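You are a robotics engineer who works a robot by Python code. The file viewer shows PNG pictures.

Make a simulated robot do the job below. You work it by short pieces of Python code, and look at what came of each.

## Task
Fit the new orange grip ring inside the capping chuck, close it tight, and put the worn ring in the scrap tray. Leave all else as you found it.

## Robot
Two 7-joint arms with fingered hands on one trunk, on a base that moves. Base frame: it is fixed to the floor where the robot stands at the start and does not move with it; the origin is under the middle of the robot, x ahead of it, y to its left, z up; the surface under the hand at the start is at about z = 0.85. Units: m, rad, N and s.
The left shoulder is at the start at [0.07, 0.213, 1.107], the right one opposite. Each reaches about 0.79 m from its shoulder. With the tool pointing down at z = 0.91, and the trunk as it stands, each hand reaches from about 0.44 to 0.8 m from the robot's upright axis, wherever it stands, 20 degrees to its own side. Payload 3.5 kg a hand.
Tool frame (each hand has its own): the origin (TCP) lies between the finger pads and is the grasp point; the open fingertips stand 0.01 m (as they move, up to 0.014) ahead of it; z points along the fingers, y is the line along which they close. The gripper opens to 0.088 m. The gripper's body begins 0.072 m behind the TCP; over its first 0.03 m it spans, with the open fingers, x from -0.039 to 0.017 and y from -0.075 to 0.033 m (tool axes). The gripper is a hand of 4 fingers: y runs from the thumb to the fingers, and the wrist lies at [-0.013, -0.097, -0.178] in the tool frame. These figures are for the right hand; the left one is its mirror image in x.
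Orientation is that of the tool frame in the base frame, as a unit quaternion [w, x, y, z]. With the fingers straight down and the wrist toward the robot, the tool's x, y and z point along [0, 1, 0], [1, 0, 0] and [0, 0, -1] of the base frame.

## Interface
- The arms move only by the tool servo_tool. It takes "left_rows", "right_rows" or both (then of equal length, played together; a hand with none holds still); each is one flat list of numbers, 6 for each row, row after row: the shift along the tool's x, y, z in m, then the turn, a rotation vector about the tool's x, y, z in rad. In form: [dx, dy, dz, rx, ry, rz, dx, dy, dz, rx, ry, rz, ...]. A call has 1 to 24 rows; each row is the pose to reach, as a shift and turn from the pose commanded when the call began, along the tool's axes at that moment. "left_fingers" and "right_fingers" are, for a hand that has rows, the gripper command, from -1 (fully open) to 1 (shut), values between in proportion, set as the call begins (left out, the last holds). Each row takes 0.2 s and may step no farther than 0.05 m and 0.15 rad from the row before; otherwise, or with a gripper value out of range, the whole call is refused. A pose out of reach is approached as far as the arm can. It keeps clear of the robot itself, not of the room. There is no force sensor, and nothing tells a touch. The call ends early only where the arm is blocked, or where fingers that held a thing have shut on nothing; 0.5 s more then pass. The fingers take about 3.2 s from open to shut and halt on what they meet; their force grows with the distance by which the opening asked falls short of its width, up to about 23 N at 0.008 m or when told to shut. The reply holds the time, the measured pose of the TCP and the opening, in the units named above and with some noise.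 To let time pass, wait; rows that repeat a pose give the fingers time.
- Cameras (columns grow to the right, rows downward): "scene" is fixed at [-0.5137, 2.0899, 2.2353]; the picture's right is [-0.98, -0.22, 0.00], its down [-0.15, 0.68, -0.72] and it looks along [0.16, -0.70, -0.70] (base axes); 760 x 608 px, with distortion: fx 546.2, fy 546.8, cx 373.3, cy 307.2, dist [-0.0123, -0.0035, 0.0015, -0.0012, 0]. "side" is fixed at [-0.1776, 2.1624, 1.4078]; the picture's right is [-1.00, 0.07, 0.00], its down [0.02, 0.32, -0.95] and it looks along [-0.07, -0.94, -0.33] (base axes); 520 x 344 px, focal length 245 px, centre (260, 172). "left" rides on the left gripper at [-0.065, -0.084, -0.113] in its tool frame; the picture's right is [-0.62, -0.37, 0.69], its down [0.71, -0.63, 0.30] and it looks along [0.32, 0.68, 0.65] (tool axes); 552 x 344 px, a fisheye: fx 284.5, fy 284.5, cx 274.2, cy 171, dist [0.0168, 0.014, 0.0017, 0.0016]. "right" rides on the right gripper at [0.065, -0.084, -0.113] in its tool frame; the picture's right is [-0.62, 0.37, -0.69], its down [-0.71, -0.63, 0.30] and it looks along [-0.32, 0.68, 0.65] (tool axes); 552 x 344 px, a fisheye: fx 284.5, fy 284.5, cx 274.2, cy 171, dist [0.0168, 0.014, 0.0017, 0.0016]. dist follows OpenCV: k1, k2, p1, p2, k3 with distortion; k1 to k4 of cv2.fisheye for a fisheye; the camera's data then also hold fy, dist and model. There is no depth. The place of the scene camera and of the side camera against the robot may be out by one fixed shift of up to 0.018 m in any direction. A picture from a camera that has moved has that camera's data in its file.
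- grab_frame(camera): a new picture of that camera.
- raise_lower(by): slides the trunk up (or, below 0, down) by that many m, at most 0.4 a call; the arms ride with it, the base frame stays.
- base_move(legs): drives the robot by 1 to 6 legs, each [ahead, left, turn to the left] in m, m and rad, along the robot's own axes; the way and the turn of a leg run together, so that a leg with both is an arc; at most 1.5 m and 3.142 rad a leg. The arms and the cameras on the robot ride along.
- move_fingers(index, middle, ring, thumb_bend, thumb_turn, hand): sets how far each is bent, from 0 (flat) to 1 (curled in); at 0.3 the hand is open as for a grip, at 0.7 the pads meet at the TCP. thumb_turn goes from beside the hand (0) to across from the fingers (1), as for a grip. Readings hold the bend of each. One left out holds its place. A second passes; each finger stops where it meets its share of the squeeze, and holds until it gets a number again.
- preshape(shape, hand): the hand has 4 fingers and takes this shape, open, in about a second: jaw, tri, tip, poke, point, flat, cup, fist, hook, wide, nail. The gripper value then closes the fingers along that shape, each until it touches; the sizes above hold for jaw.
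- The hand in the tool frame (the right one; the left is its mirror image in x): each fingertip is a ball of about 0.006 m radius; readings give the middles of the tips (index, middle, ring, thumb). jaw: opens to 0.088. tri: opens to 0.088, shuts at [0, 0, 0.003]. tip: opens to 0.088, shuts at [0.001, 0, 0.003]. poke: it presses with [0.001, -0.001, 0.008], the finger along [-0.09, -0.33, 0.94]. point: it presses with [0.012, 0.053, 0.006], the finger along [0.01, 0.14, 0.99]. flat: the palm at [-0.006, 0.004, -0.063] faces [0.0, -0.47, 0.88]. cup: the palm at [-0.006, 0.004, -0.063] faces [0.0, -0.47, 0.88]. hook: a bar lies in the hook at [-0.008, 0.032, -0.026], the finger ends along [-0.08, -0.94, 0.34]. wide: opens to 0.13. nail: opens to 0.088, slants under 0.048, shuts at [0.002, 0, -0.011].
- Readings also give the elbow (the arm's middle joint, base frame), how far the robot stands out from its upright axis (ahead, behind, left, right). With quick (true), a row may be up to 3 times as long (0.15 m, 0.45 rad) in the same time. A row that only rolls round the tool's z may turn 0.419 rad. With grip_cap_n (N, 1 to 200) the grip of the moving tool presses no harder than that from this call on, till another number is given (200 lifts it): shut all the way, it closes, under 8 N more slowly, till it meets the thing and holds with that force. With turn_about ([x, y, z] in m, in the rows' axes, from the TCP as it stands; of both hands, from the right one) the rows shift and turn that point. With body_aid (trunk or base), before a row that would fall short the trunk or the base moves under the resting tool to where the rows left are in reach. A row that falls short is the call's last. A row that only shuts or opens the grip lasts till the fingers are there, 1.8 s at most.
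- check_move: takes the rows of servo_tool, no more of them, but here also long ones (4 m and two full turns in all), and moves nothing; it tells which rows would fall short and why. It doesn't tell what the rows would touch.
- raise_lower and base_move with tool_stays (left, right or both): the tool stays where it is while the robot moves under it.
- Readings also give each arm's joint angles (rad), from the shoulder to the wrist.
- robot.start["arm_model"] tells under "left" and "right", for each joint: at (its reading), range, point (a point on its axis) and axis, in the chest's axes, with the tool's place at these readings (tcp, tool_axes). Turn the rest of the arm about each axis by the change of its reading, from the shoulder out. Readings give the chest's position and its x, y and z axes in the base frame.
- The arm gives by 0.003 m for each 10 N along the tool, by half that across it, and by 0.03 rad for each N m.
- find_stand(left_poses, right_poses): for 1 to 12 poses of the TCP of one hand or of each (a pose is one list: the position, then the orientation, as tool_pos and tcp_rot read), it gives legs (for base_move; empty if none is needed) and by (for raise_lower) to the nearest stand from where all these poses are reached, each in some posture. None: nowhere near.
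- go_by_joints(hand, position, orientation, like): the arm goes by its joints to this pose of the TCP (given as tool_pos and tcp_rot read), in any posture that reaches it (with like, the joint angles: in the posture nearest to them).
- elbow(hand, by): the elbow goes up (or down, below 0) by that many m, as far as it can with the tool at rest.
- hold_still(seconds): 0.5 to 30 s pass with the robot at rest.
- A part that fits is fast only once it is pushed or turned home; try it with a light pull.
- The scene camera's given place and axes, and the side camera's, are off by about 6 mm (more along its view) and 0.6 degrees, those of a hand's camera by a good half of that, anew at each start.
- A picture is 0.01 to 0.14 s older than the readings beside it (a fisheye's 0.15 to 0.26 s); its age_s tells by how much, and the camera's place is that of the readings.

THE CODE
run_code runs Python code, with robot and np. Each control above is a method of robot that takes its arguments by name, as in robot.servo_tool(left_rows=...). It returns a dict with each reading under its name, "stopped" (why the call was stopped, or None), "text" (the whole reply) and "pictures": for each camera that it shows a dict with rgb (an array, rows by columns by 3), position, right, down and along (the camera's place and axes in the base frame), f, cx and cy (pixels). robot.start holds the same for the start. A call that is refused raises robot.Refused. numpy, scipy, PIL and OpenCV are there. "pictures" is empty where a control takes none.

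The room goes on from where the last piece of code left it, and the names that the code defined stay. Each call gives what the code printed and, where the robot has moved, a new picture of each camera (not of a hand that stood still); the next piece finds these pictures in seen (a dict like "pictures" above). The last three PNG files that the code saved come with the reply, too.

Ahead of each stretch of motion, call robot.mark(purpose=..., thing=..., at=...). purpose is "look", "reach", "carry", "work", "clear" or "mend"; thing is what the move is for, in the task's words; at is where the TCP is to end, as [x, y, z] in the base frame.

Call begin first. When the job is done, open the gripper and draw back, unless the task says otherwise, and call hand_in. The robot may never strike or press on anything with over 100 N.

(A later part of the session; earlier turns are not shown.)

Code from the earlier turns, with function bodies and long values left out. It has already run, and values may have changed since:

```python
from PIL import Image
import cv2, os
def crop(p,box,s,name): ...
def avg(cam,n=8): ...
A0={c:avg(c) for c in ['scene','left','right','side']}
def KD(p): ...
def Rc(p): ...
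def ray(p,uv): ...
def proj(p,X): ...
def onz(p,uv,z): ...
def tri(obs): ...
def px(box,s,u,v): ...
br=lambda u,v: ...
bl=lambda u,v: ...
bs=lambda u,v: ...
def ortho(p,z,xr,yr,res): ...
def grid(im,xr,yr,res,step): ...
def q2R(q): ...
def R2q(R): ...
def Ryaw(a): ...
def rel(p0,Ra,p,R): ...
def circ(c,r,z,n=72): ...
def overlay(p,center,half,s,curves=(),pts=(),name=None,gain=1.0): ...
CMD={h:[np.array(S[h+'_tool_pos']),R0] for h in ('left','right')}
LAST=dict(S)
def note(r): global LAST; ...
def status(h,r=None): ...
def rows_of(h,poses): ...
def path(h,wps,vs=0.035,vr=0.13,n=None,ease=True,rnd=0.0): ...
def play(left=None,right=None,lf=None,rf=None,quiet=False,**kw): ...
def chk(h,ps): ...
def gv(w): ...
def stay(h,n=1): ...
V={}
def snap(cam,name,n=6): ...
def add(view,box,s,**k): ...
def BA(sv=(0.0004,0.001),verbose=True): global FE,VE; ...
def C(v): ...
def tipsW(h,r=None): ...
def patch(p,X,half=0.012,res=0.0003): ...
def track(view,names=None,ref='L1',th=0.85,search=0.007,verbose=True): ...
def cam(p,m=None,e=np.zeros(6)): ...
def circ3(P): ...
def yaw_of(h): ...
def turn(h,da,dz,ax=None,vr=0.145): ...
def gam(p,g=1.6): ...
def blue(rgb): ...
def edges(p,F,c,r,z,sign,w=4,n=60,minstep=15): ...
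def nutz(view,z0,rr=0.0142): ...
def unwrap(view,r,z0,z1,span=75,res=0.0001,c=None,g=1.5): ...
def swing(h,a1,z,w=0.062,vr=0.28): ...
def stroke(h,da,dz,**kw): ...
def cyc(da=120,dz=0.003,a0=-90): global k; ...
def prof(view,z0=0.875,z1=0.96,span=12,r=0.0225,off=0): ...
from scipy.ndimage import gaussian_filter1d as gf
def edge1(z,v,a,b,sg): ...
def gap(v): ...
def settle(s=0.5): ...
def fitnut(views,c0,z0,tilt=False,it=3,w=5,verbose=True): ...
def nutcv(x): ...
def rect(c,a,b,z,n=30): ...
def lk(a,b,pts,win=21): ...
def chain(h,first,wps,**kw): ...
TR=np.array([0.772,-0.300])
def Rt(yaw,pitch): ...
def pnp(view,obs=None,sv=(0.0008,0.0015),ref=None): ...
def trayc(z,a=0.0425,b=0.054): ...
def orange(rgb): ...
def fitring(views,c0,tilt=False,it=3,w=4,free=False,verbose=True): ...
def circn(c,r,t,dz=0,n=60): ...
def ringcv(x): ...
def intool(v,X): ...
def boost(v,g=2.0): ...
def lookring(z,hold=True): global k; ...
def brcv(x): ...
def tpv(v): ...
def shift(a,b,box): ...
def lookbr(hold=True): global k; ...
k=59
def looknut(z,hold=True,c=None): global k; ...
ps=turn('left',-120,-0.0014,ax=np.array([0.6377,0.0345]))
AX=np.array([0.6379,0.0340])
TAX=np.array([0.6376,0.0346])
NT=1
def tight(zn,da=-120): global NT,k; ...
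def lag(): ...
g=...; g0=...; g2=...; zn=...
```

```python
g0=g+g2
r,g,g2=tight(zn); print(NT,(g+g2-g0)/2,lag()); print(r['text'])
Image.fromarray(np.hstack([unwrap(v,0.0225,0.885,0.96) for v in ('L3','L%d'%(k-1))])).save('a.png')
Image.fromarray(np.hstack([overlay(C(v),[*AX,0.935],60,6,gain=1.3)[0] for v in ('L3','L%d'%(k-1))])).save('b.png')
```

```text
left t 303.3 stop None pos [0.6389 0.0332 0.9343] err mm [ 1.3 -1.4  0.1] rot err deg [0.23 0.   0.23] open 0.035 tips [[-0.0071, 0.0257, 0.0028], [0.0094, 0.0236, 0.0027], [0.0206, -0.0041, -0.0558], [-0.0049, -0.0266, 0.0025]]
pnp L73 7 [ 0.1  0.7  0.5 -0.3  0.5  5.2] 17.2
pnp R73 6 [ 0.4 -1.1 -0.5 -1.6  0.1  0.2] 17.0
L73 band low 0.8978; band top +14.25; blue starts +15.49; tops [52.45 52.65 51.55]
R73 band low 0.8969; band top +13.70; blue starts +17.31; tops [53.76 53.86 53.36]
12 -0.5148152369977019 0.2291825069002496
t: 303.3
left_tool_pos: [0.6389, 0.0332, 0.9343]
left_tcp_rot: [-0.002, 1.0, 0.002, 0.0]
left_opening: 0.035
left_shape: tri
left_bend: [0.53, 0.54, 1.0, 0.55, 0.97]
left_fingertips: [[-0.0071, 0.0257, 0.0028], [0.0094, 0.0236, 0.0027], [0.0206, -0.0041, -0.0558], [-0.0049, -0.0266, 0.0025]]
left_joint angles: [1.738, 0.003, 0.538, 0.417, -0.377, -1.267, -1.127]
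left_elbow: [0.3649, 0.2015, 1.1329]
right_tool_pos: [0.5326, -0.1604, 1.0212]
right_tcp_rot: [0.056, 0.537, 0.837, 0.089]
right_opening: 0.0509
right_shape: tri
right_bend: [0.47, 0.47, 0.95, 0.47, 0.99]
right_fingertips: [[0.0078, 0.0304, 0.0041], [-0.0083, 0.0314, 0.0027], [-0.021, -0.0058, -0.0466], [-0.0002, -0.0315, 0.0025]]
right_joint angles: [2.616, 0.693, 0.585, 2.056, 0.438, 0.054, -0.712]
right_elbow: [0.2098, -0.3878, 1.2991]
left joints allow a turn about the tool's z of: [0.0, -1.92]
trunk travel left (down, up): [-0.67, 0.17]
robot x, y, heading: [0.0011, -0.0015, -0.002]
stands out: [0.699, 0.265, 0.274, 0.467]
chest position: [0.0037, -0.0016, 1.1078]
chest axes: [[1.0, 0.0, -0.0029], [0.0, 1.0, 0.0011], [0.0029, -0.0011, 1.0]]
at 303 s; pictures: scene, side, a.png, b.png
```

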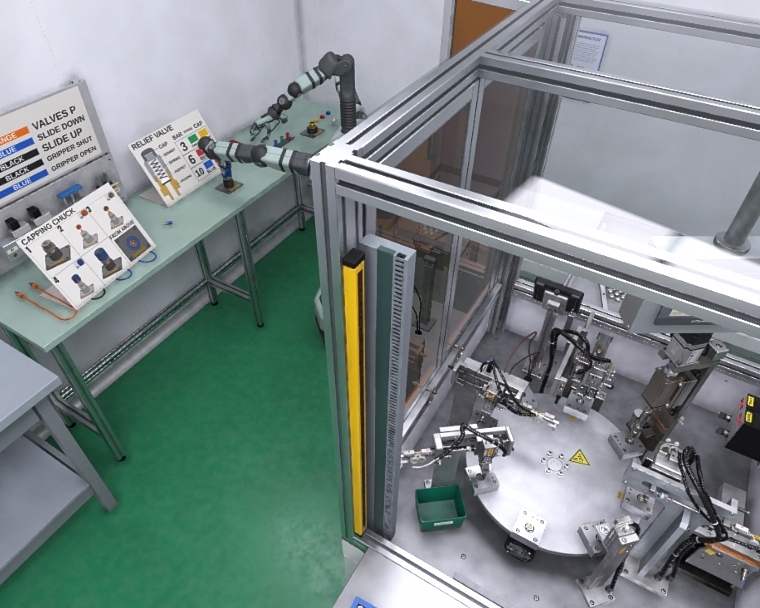

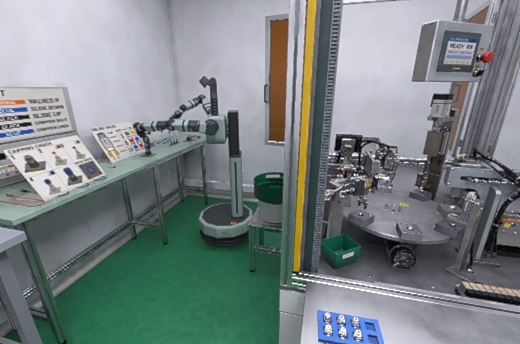

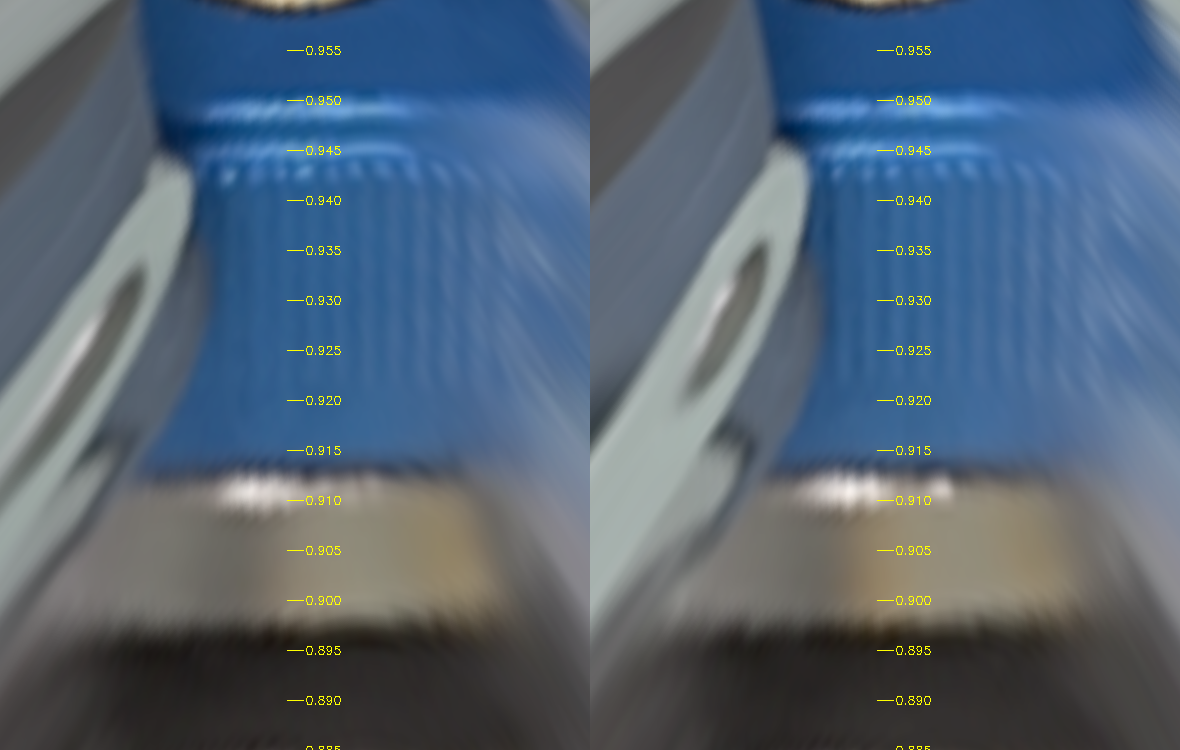

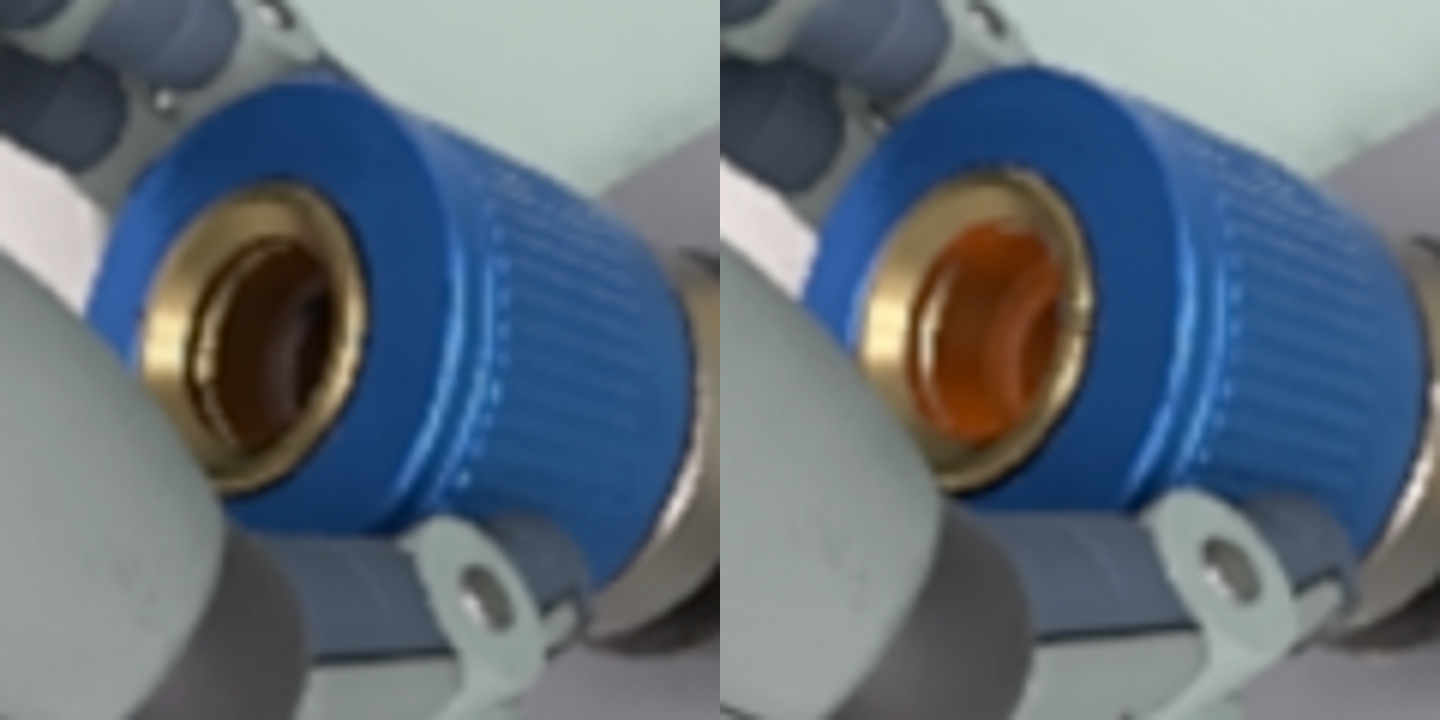

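```python
def knurl(view,N=None,a0=None,r=0.0236):
    p=C(view); c=fitnut([view],AX,0.9505,verbose=False); 
    # keep the nut's known height, slide along the ray
    c=onz(p,proj(p,c[:3]),0.9504)
    az=np.arctan2(*(p['position'][:2]-c[:2])[::-1]); a=az+np.radians(np.linspace(-12,42,540)); z=np.linspace(0.926,0.940,40); A,Z=np.meshgrid(a,z)
    uv=proj(p,np.c_[c[0]+r*np.cos(A.ravel()),c[1]+r*np.sin(A.ravel()),Z.ravel()]).astype(np.float32).reshape(A.shape+(2,))
    s=cv2.remap(p['rgb'].astype(np.float32).sum(2),uv[...,0],uv[...,1],cv2.INTER_CUBIC).mean(0); s=(s-gf(s,40))*np.hanning(len(s))
    Ns=np.arange(35,90,0.25); F=np.exp(-1j*Ns[:,None]*a)@s; Nb=Ns[abs(F).argmax()]; N=N or Nb
    f=np.exp(-1j*N*(a-np.radians(140)))@s
    return Nb,round(float(np.degrees(-np.angle(f)/N)),2),round(360/N,2),round(abs(f))
for v in ('L2','L3','L70','L71','L72','L73'): print(v,knurl(v))
ps=turn('left',-4,0,ax=TAX)
robot.mark(purpose='work',thing='blue nut of the capping chuck',at=ps[-1][0].tolist())
chk('left',ps)
play(left=ps); settle(); status('left')
snap('left','L74');pnp('L74');gap('L74'); print(knurl('L74'))
```

```text
L2 (np.float64(56.0), -2.03, np.float64(6.43), 1371)
L3 (np.float64(56.0), -2.02, np.float64(6.43), 1264)
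L70 (np.float64(56.0), -2.42, np.float64(6.43), 1615)
L71 (np.float64(56.25), -0.0, np.float64(6.4), 1353)
L72 (np.float64(56.25), 3.01, np.float64(6.4), 1631)
L73 (np.float64(56.5), -3.12, np.float64(6.37), 1563)
every row is in reach
left fingertips at the last pose, as now bent (base frame): [[0.629, 0.01, 0.932], [0.645, 0.01, 0.932], [0.659, 0.037, 0.99], [0.634, 0.061, 0.933]]
left t 304.2 stop None pos [0.6386 0.0335 0.934 ] err mm [ 1.  -1.1 -0.2] rot err deg [-0.11  0.    0.33] open 0.0346 tips [[-0.0077, 0.0252, 0.0026], [0.0079, 0.0247, 0.0022], [0.0206, -0.0041, -0.0558], [-0.0031, -0.0255, 0.0031]]
left t 304.7 stop None pos [0.638  0.0347 0.935 ] err mm [0.4 0.1 0.8] rot err deg [-0.11  0.12  0.45] open 0.035 tips [[-0.0077, 0.0252, 0.0026], [0.0079, 0.0247, 0.0022], [0.0206, -0.0041, -0.0558], [-0.0017, -0.0259, 0.0016]]
pnp L74 7 [ 0.4 -0.3 -0.1  0.   0.   0.1] 3.3
L74 band low 0.8976; band top +14.25; blue starts +15.70; tops [52.59 52.99 51.59]
(np.float64(56.0), 3.16, np.float64(6.43), 1509)
at 305 s; pictures: scene, left, side
```

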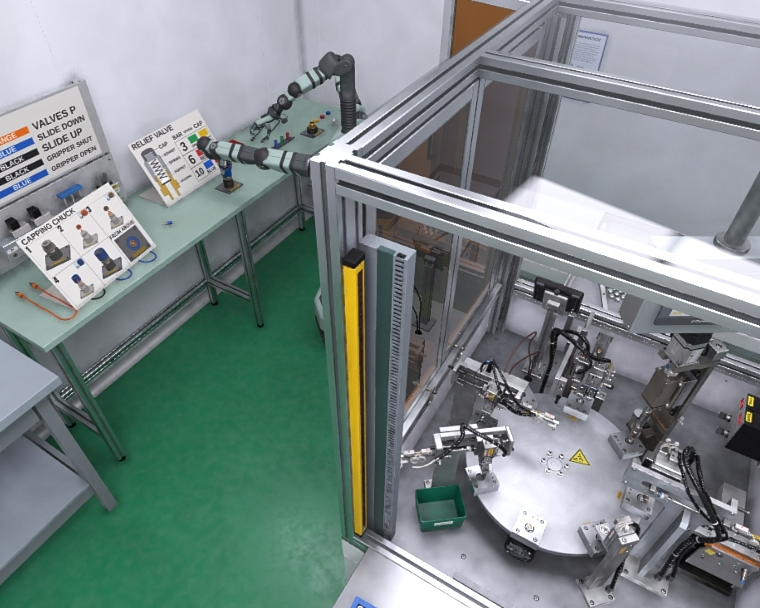

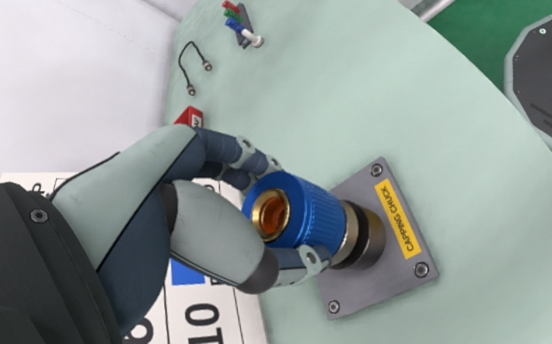

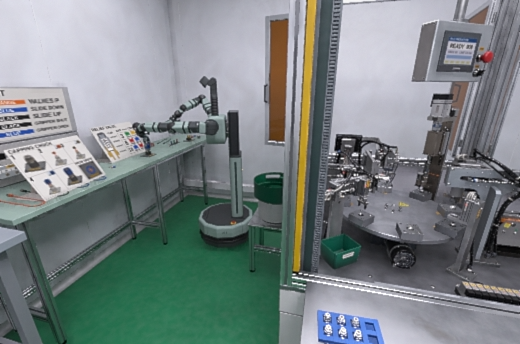

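```python
z=0.9345
robot.mark(purpose='reach',thing='blue nut of the capping chuck',at=[*TAX,z])
play(left=stay('left')+path('left',[([*TAX,z],Ryaw(-55))],vr=0.25),lf=gv(0.06))
play(left=stay('left'),lf=1)
snap('left','L75');pnp('L75');gap('L75'); print(knurl('L75',56))
ps=turn('left',-35,-0.0005,ax=TAX)
robot.mark(purpose='work',thing='blue nut of the capping chuck',at=ps[-1][0].tolist())
r=play(left=ps); print(lag())
snap('left','L76');pnp('L76');gap('L76'); print(knurl('L76',56),knurl('L74',56),knurl('L3',56))
Image.fromarray(np.hstack([overlay(C(v),[*AX,0.935],60,6,gain=1.3)[0] for v in ('L3','L76')])).save('b.png')
```

```text
left t 307.2 stop None pos [0.638  0.0354 0.9351] err mm [0.4 0.8 0.6] rot err deg [ 0.03 -0.11  0.17] open 0.0594 tips [[-0.0072, 0.0355, 0.0028], [0.0063, 0.0356, 0.0034], [0.021, -0.0066, -0.0472], [-0.0004, -0.0368, 0.0017]]
left t 308.9 stop None pos [0.6373 0.0352 0.9355] err mm [-0.3  0.6  1. ] rot err deg [0.   0.   0.06] open 0.0358 tips [[-0.0069, 0.0261, 0.0032], [0.0082, 0.0261, 0.0023], [0.0201, -0.0056, -0.0508], [0.0013, -0.0265, 0.0035]]
pnp L75 6 [ 0.3 -0.7  0.3 -0.1 -0.   0.2] 10.3
L75 band low 0.8980; band top +14.09; blue starts +15.57; tops [52.32 52.72 51.62]
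(np.float64(56.25), 2.57, 6.43, 1392)
left t 310.7 stop None pos [0.6393 0.0351 0.9369] err mm [1.7 0.5 2.9] rot err deg [-0.    0.23  0.92] open 0.0341 tips [[-0.007, 0.0251, 0.0032], [0.0079, 0.0238, 0.0029], [0.0207, -0.004, -0.0553], [-0.0094, -0.0252, 0.0012]]
0.9167116937876747
pnp L76 7 [-0.3 -1.1 -1.3 -0.2  0.2  1.3] 8.8
L76 band low 0.8982; band top +14.31; blue starts +15.60; tops [52.7 52.8 51.5]
(np.float64(56.0), -0.33, 6.43, 1475) (np.float64(56.0), 3.16, 6.43, 1509) (np.float64(56.0), -2.02, 6.43, 1264)
at 311 s; pictures: scene, left, side, b.png
```

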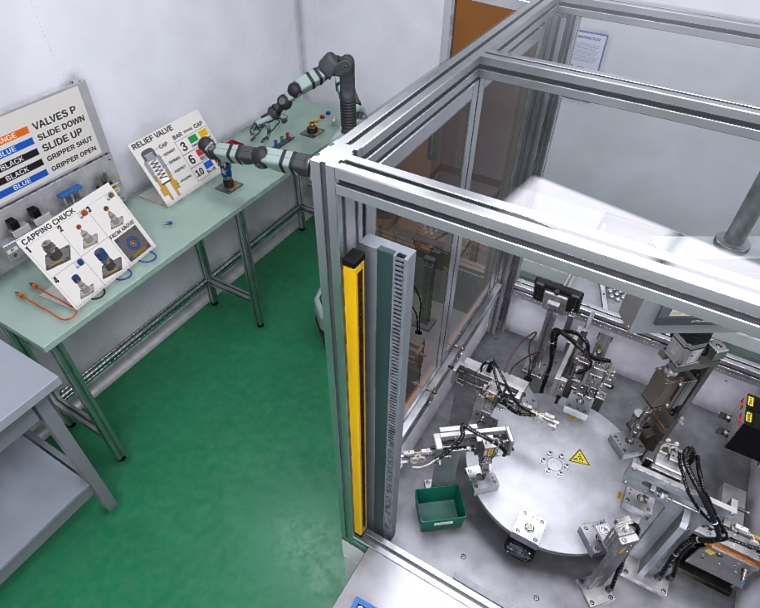

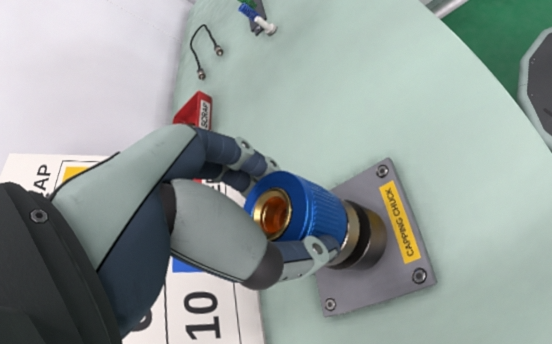

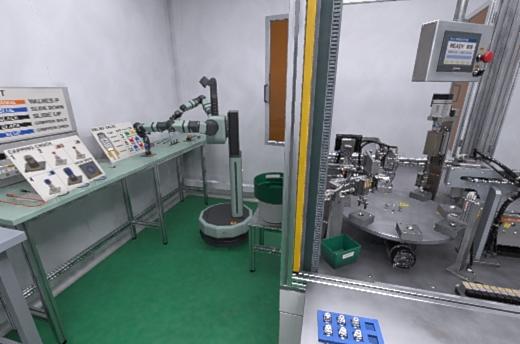

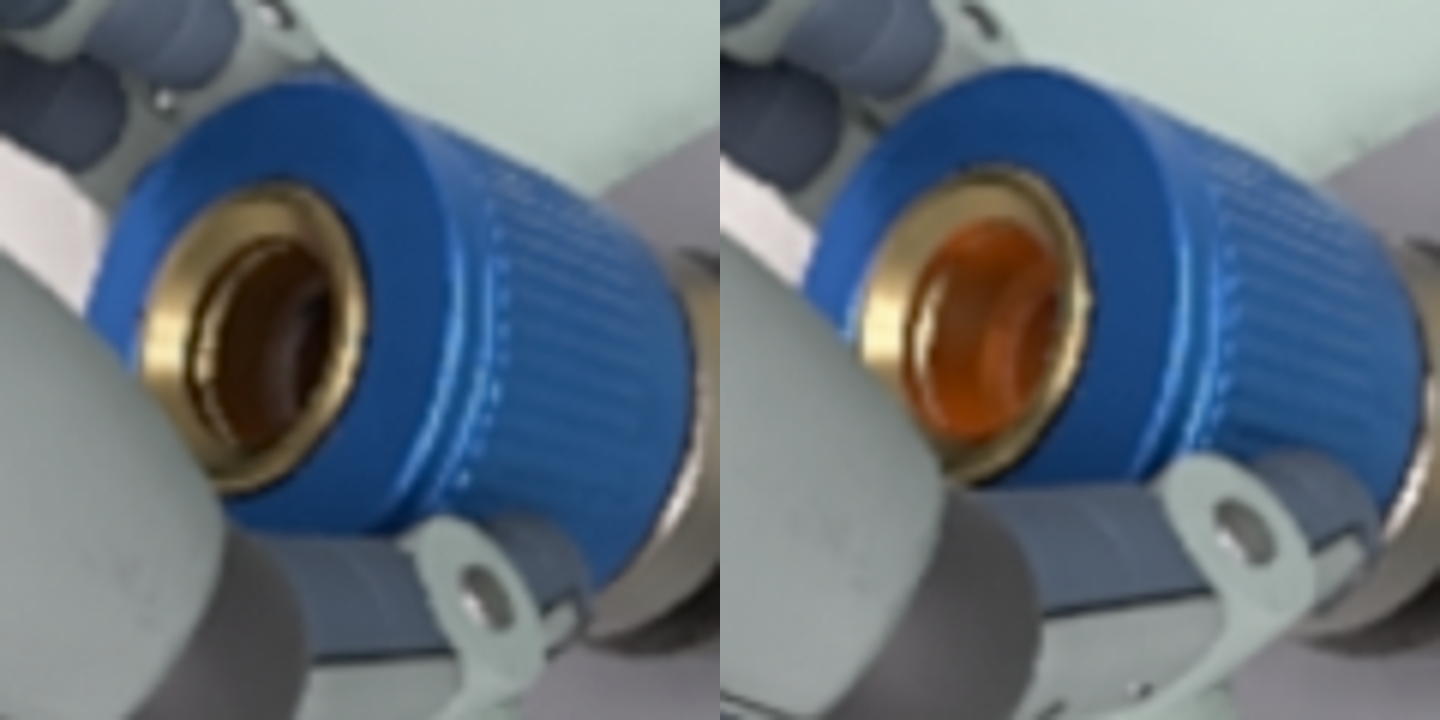

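```python
tg=CMD['left'][0]+[0,0,0.004]
robot.mark(purpose='work',thing='blue nut of the capping chuck',at=tg.tolist())
play(left=path('left',[(tg,CMD['left'][1])],n=3))
snap('left','L77');pnp('L77');gap('L77'); print(knurl('L77',56))
robot.mark(purpose='clear',thing='blue nut of the capping chuck',at=tg.tolist())
play(left=stay('left'),lf=gv(0.068))
snap('left','L78');pnp('L78');gap('L78'); print(knurl('L78',56)); gap('L2'); snap('right','R78');pnp('R78',ref='R1');gap('R78')
Image.fromarray(np.hstack([unwrap(v,0.0225,0.885,0.96) for v in ('L2','L78')])).save('a.png')
Image.fromarray(np.hstack([overlay(C(v),[*AX,0.93],64,6,gain=1.3)[0] for v in ('L2','L78')])).save('b.png')
```

```text
left t 311.8 stop None pos [0.6393 0.0353 0.9374] err mm [ 1.7  0.7 -0.6] rot err deg [0.11 0.57 0.92] open 0.0339 tips [[-0.0079, 0.0251, 0.0029], [0.0079, 0.0238, 0.0029], [0.0207, -0.004, -0.0553], [-0.0062, -0.0258, 0.0021]]
pnp L77 7 [-0.6 -1.  -1.4 -0.4  0.5  1.3] 9.4
L77 band low 0.8980; band top +14.14; blue starts +15.42; tops [52.54 52.74 51.34]
(np.float64(56.5), -0.61, 6.43, 1459)
left t 314.2 stop None pos [0.6379 0.0337 0.9388] err mm [ 0.3 -0.9  0.8] rot err deg [-0.    0.23  0.11] open 0.0696 tips [[-0.0079, 0.0393, 0.0043], [0.0076, 0.0395, 0.0033], [0.0211, -0.006, -0.0453], [-0.0002, -0.0407, 0.0028]]
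pnp L78 7 [ 0.9 -0.1 -0.5  0.  -0.   0.5] 6.6
L78 band low 0.8978; band top +14.31; blue starts +15.46; tops [52.48 52.68 51.48]
(np.float64(56.5), -0.44, 6.43, 1448)
L2 band low 0.8977; band top +14.09; blue starts +15.57; tops [52.52 52.72 51.32]
pnp R78 5 [ 1.  -1.5 -0.1 -1.1 -0.4 -0.5] 15.0
R78 band low 0.8966; band top +13.81; blue starts +17.31; tops [53.55 53.85 53.45]
at 314 s; pictures: scene, left, side, a.png, b.png
```

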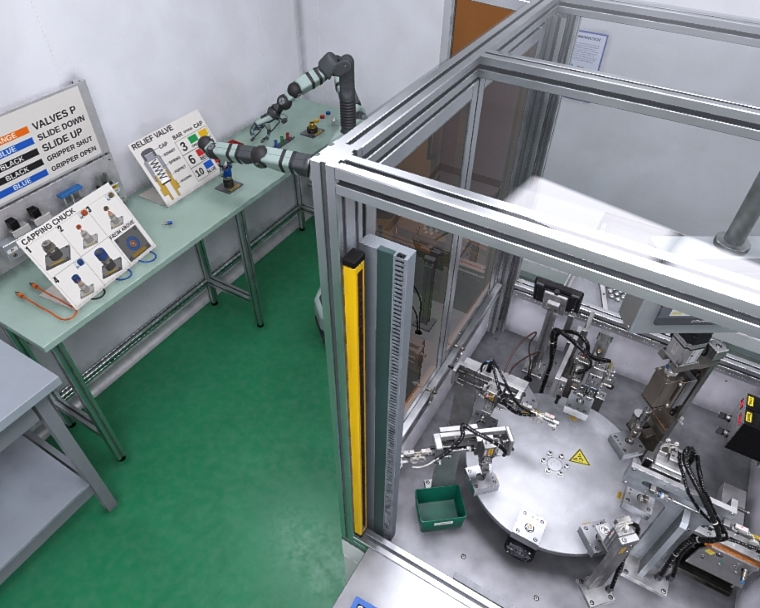

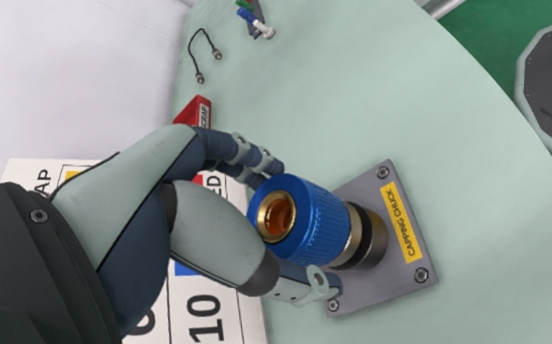

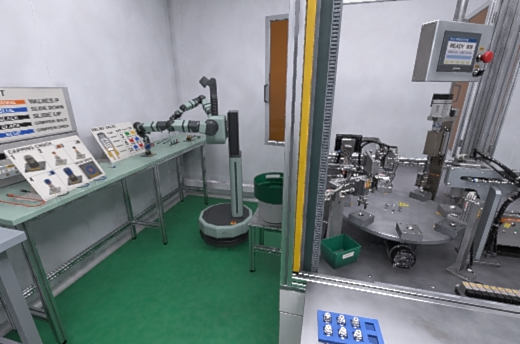

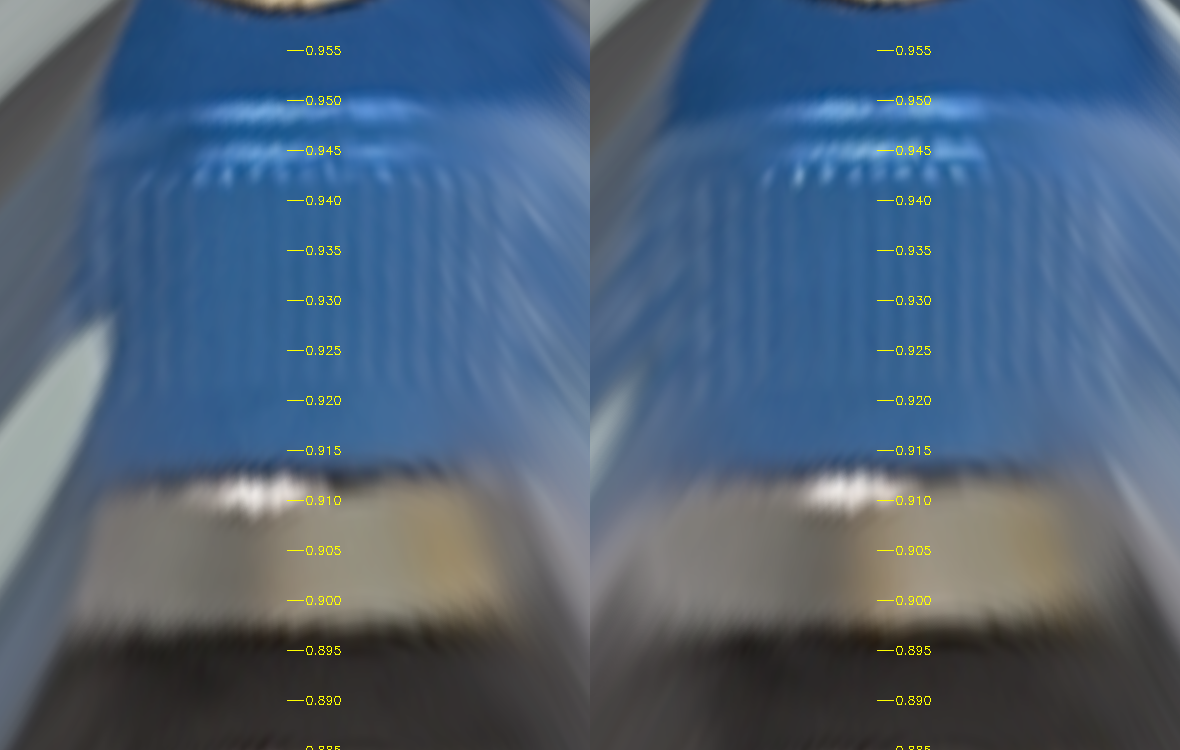

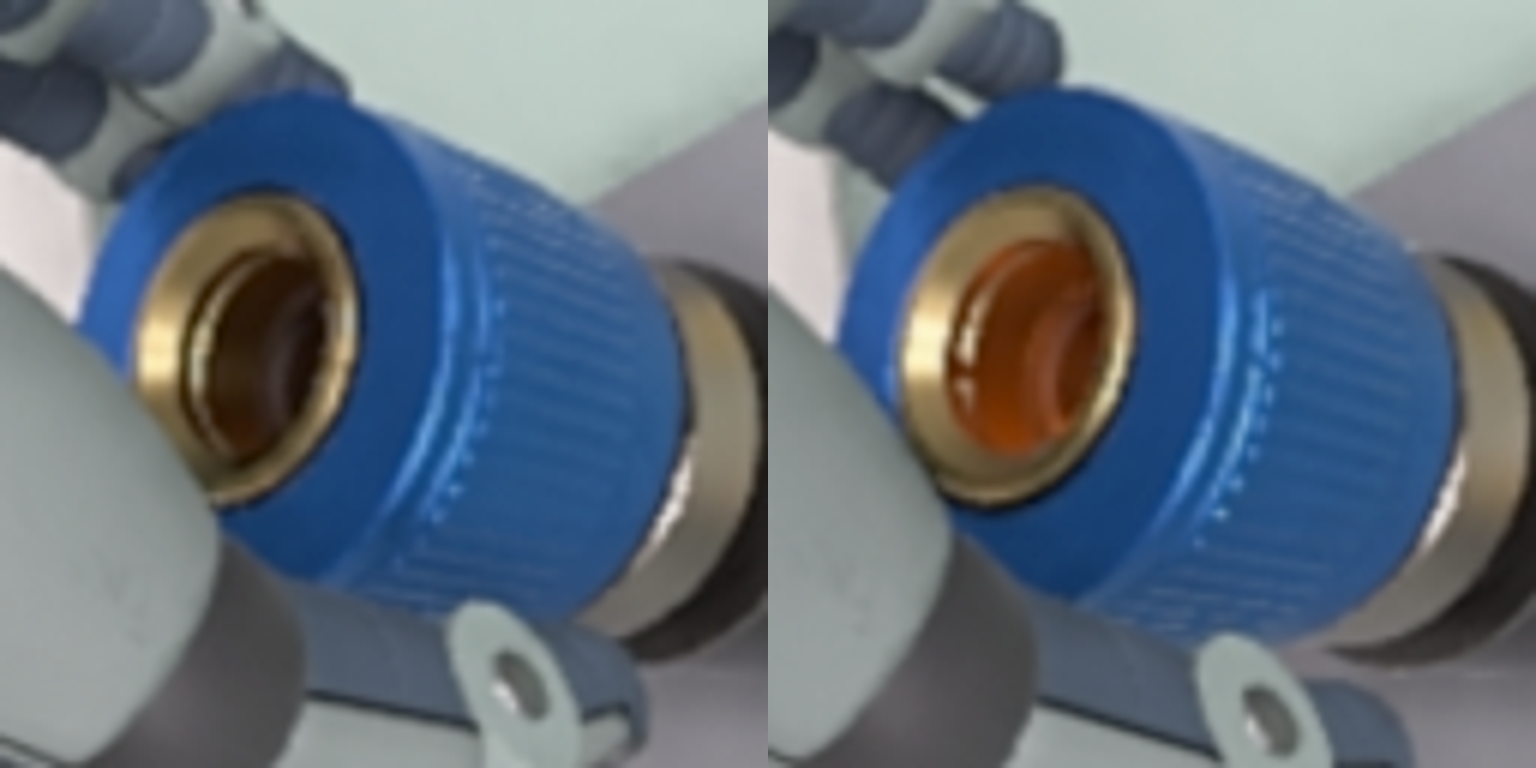

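```python
p0=CMD['left'][0].copy(); LE=np.array([0.53,0.17,1.09])
robot.mark(purpose='clear',thing='capping chuck',at=LE.tolist())
psL=chain('left',[(p0+[0,0,0.008],Ryaw(-90)),(p0+[0,0,0.026],Ryaw(-90))],[(p0+[-0.006,0.006,0.055],Ryaw(-87)),(LE,Ryaw(-55))],vs=0.032,rnd=0.015)
psR=path('right',[([0.46,-0.19,1.07],Ryaw(10))],n=len(psL))
play(left=psL,right=psR,lf=-1,rf=-1)
snap('left','L79'); crop(V['L79'],(0,0,552,344),2.5,'a.png')
S1=avg('scene')
Image.fromarray(np.vstack([np.array(Image.fromarray(p['rgb']).crop((0,80,360,330)).resize((1080,750),Image.BICUBIC)) for p in (A0['scene'],S1)])).save('b.png')
Image.fromarray(np.hstack([overlay(C(v),[*TR,0.865],45,8)[0] for v in ('L37','L54')])).save('c.png')
```

```text
left t 316.6 stop None pos [0.5282 0.1706 1.0907] err mm [-1.8  0.6  0.7] rot err deg [0.22 0.07 0.02] open 0.0831 tips [[-0.0086, 0.0496, 0.0013], [0.0079, 0.0507, 0.0035], [0.0211, -0.006, -0.0453], [0.0003, -0.0505, 0.001]]
right t 316.6 stop None pos [ 0.4587 -0.1885  1.0716] err mm [-1.3  1.5  1.6] rot err deg [-0.09  0.07 -0.02] open 0.0871 tips [[0.0068, 0.0492, 0.0026], [-0.0074, 0.0484, 0.0027], [-0.021, -0.0058, -0.0466], [0.0007, -0.0494, 0.0009]]
at 317 s; pictures: scene, right, left, side, a.png, b.png, c.png
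```

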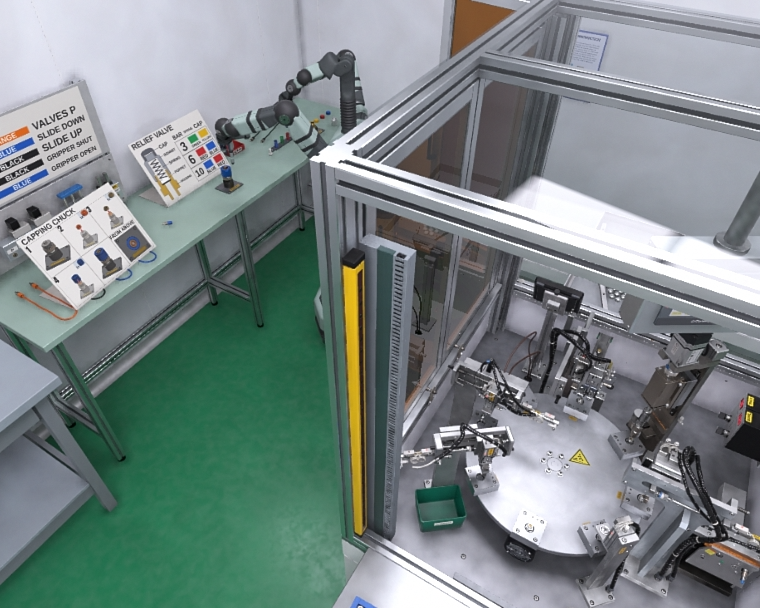

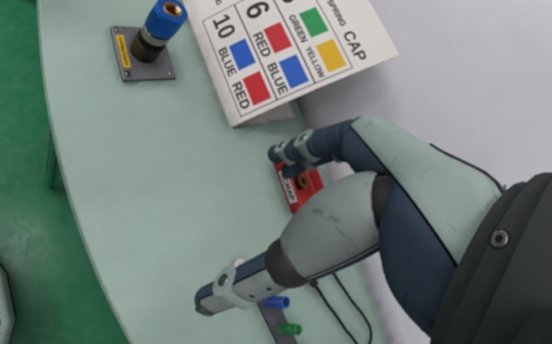

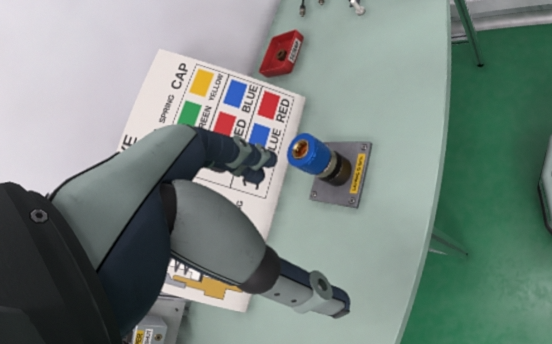

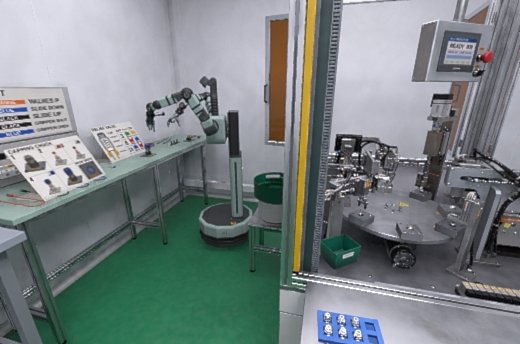

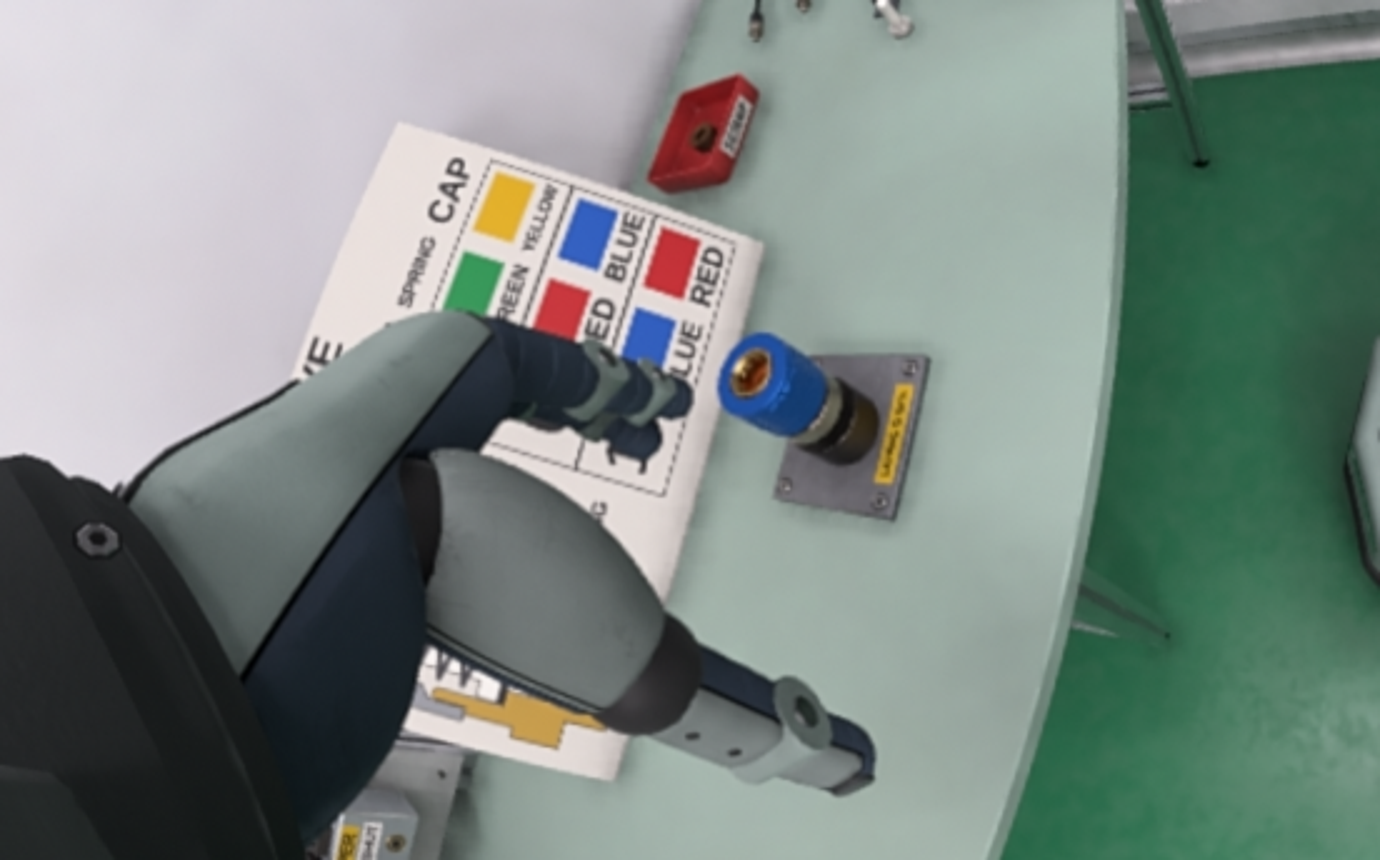

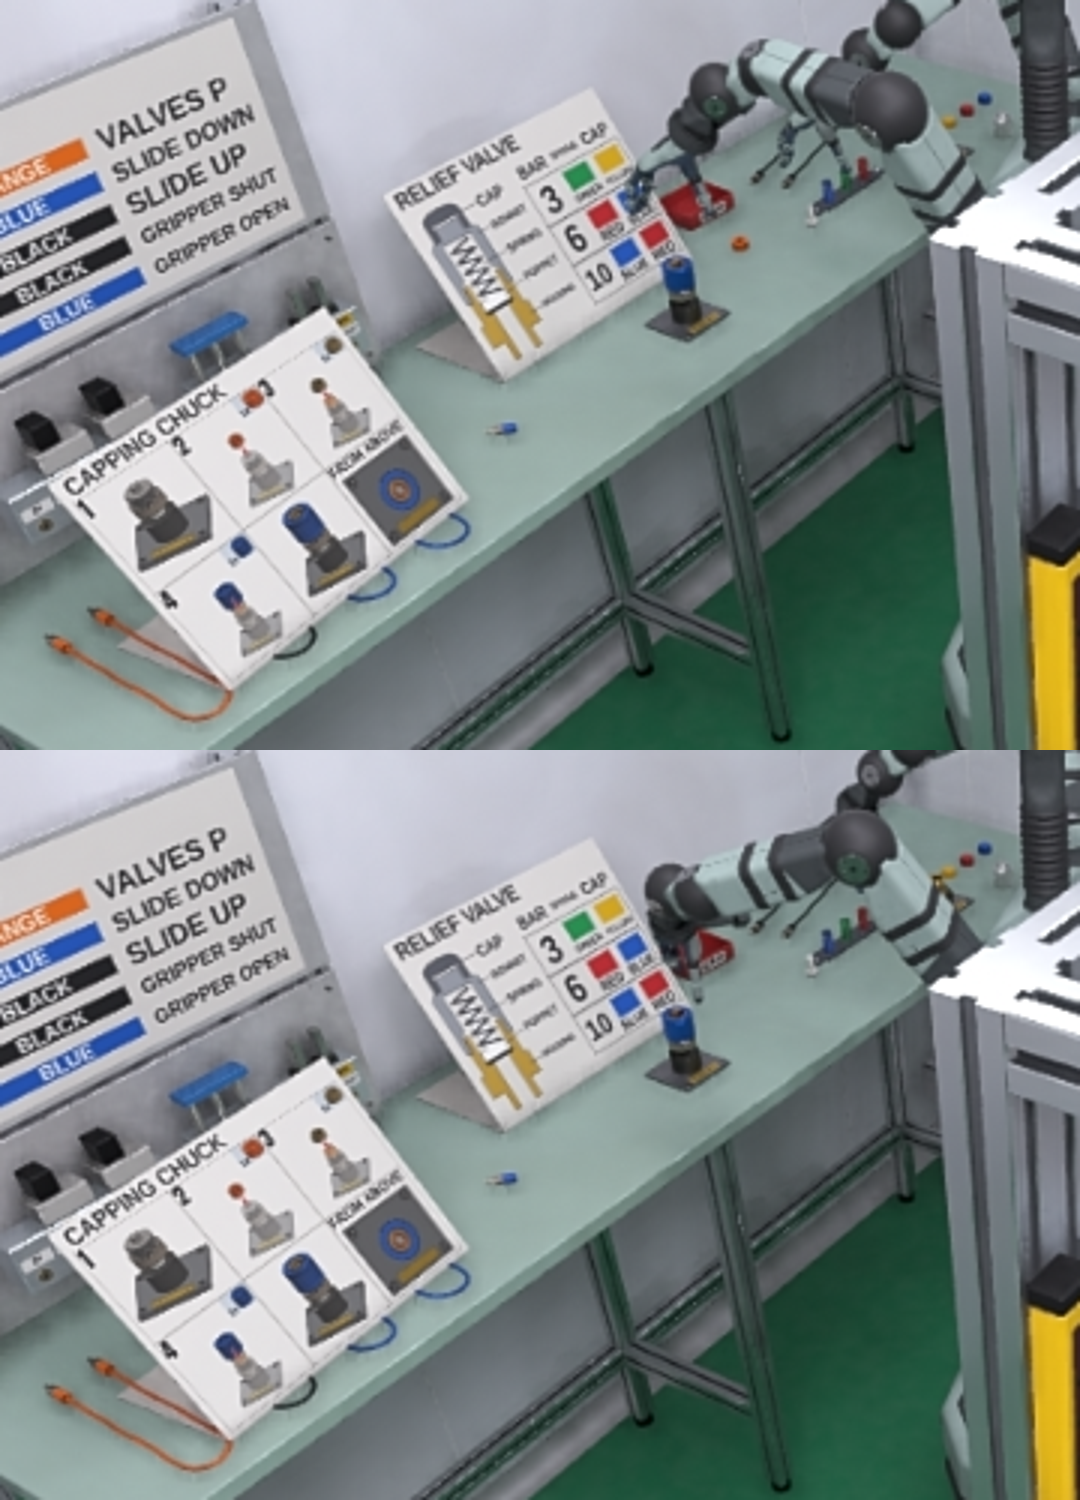

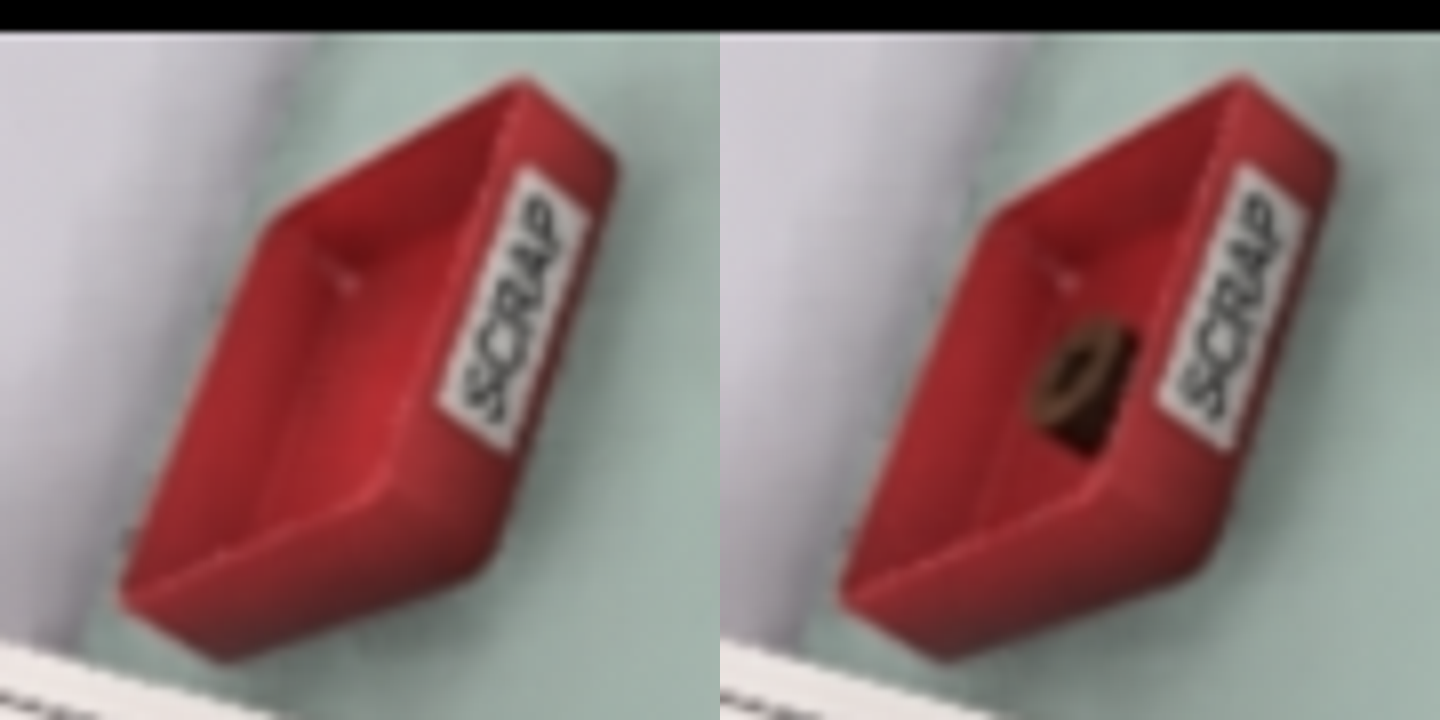

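Request:
hand_in()

```text
Handed in.
```

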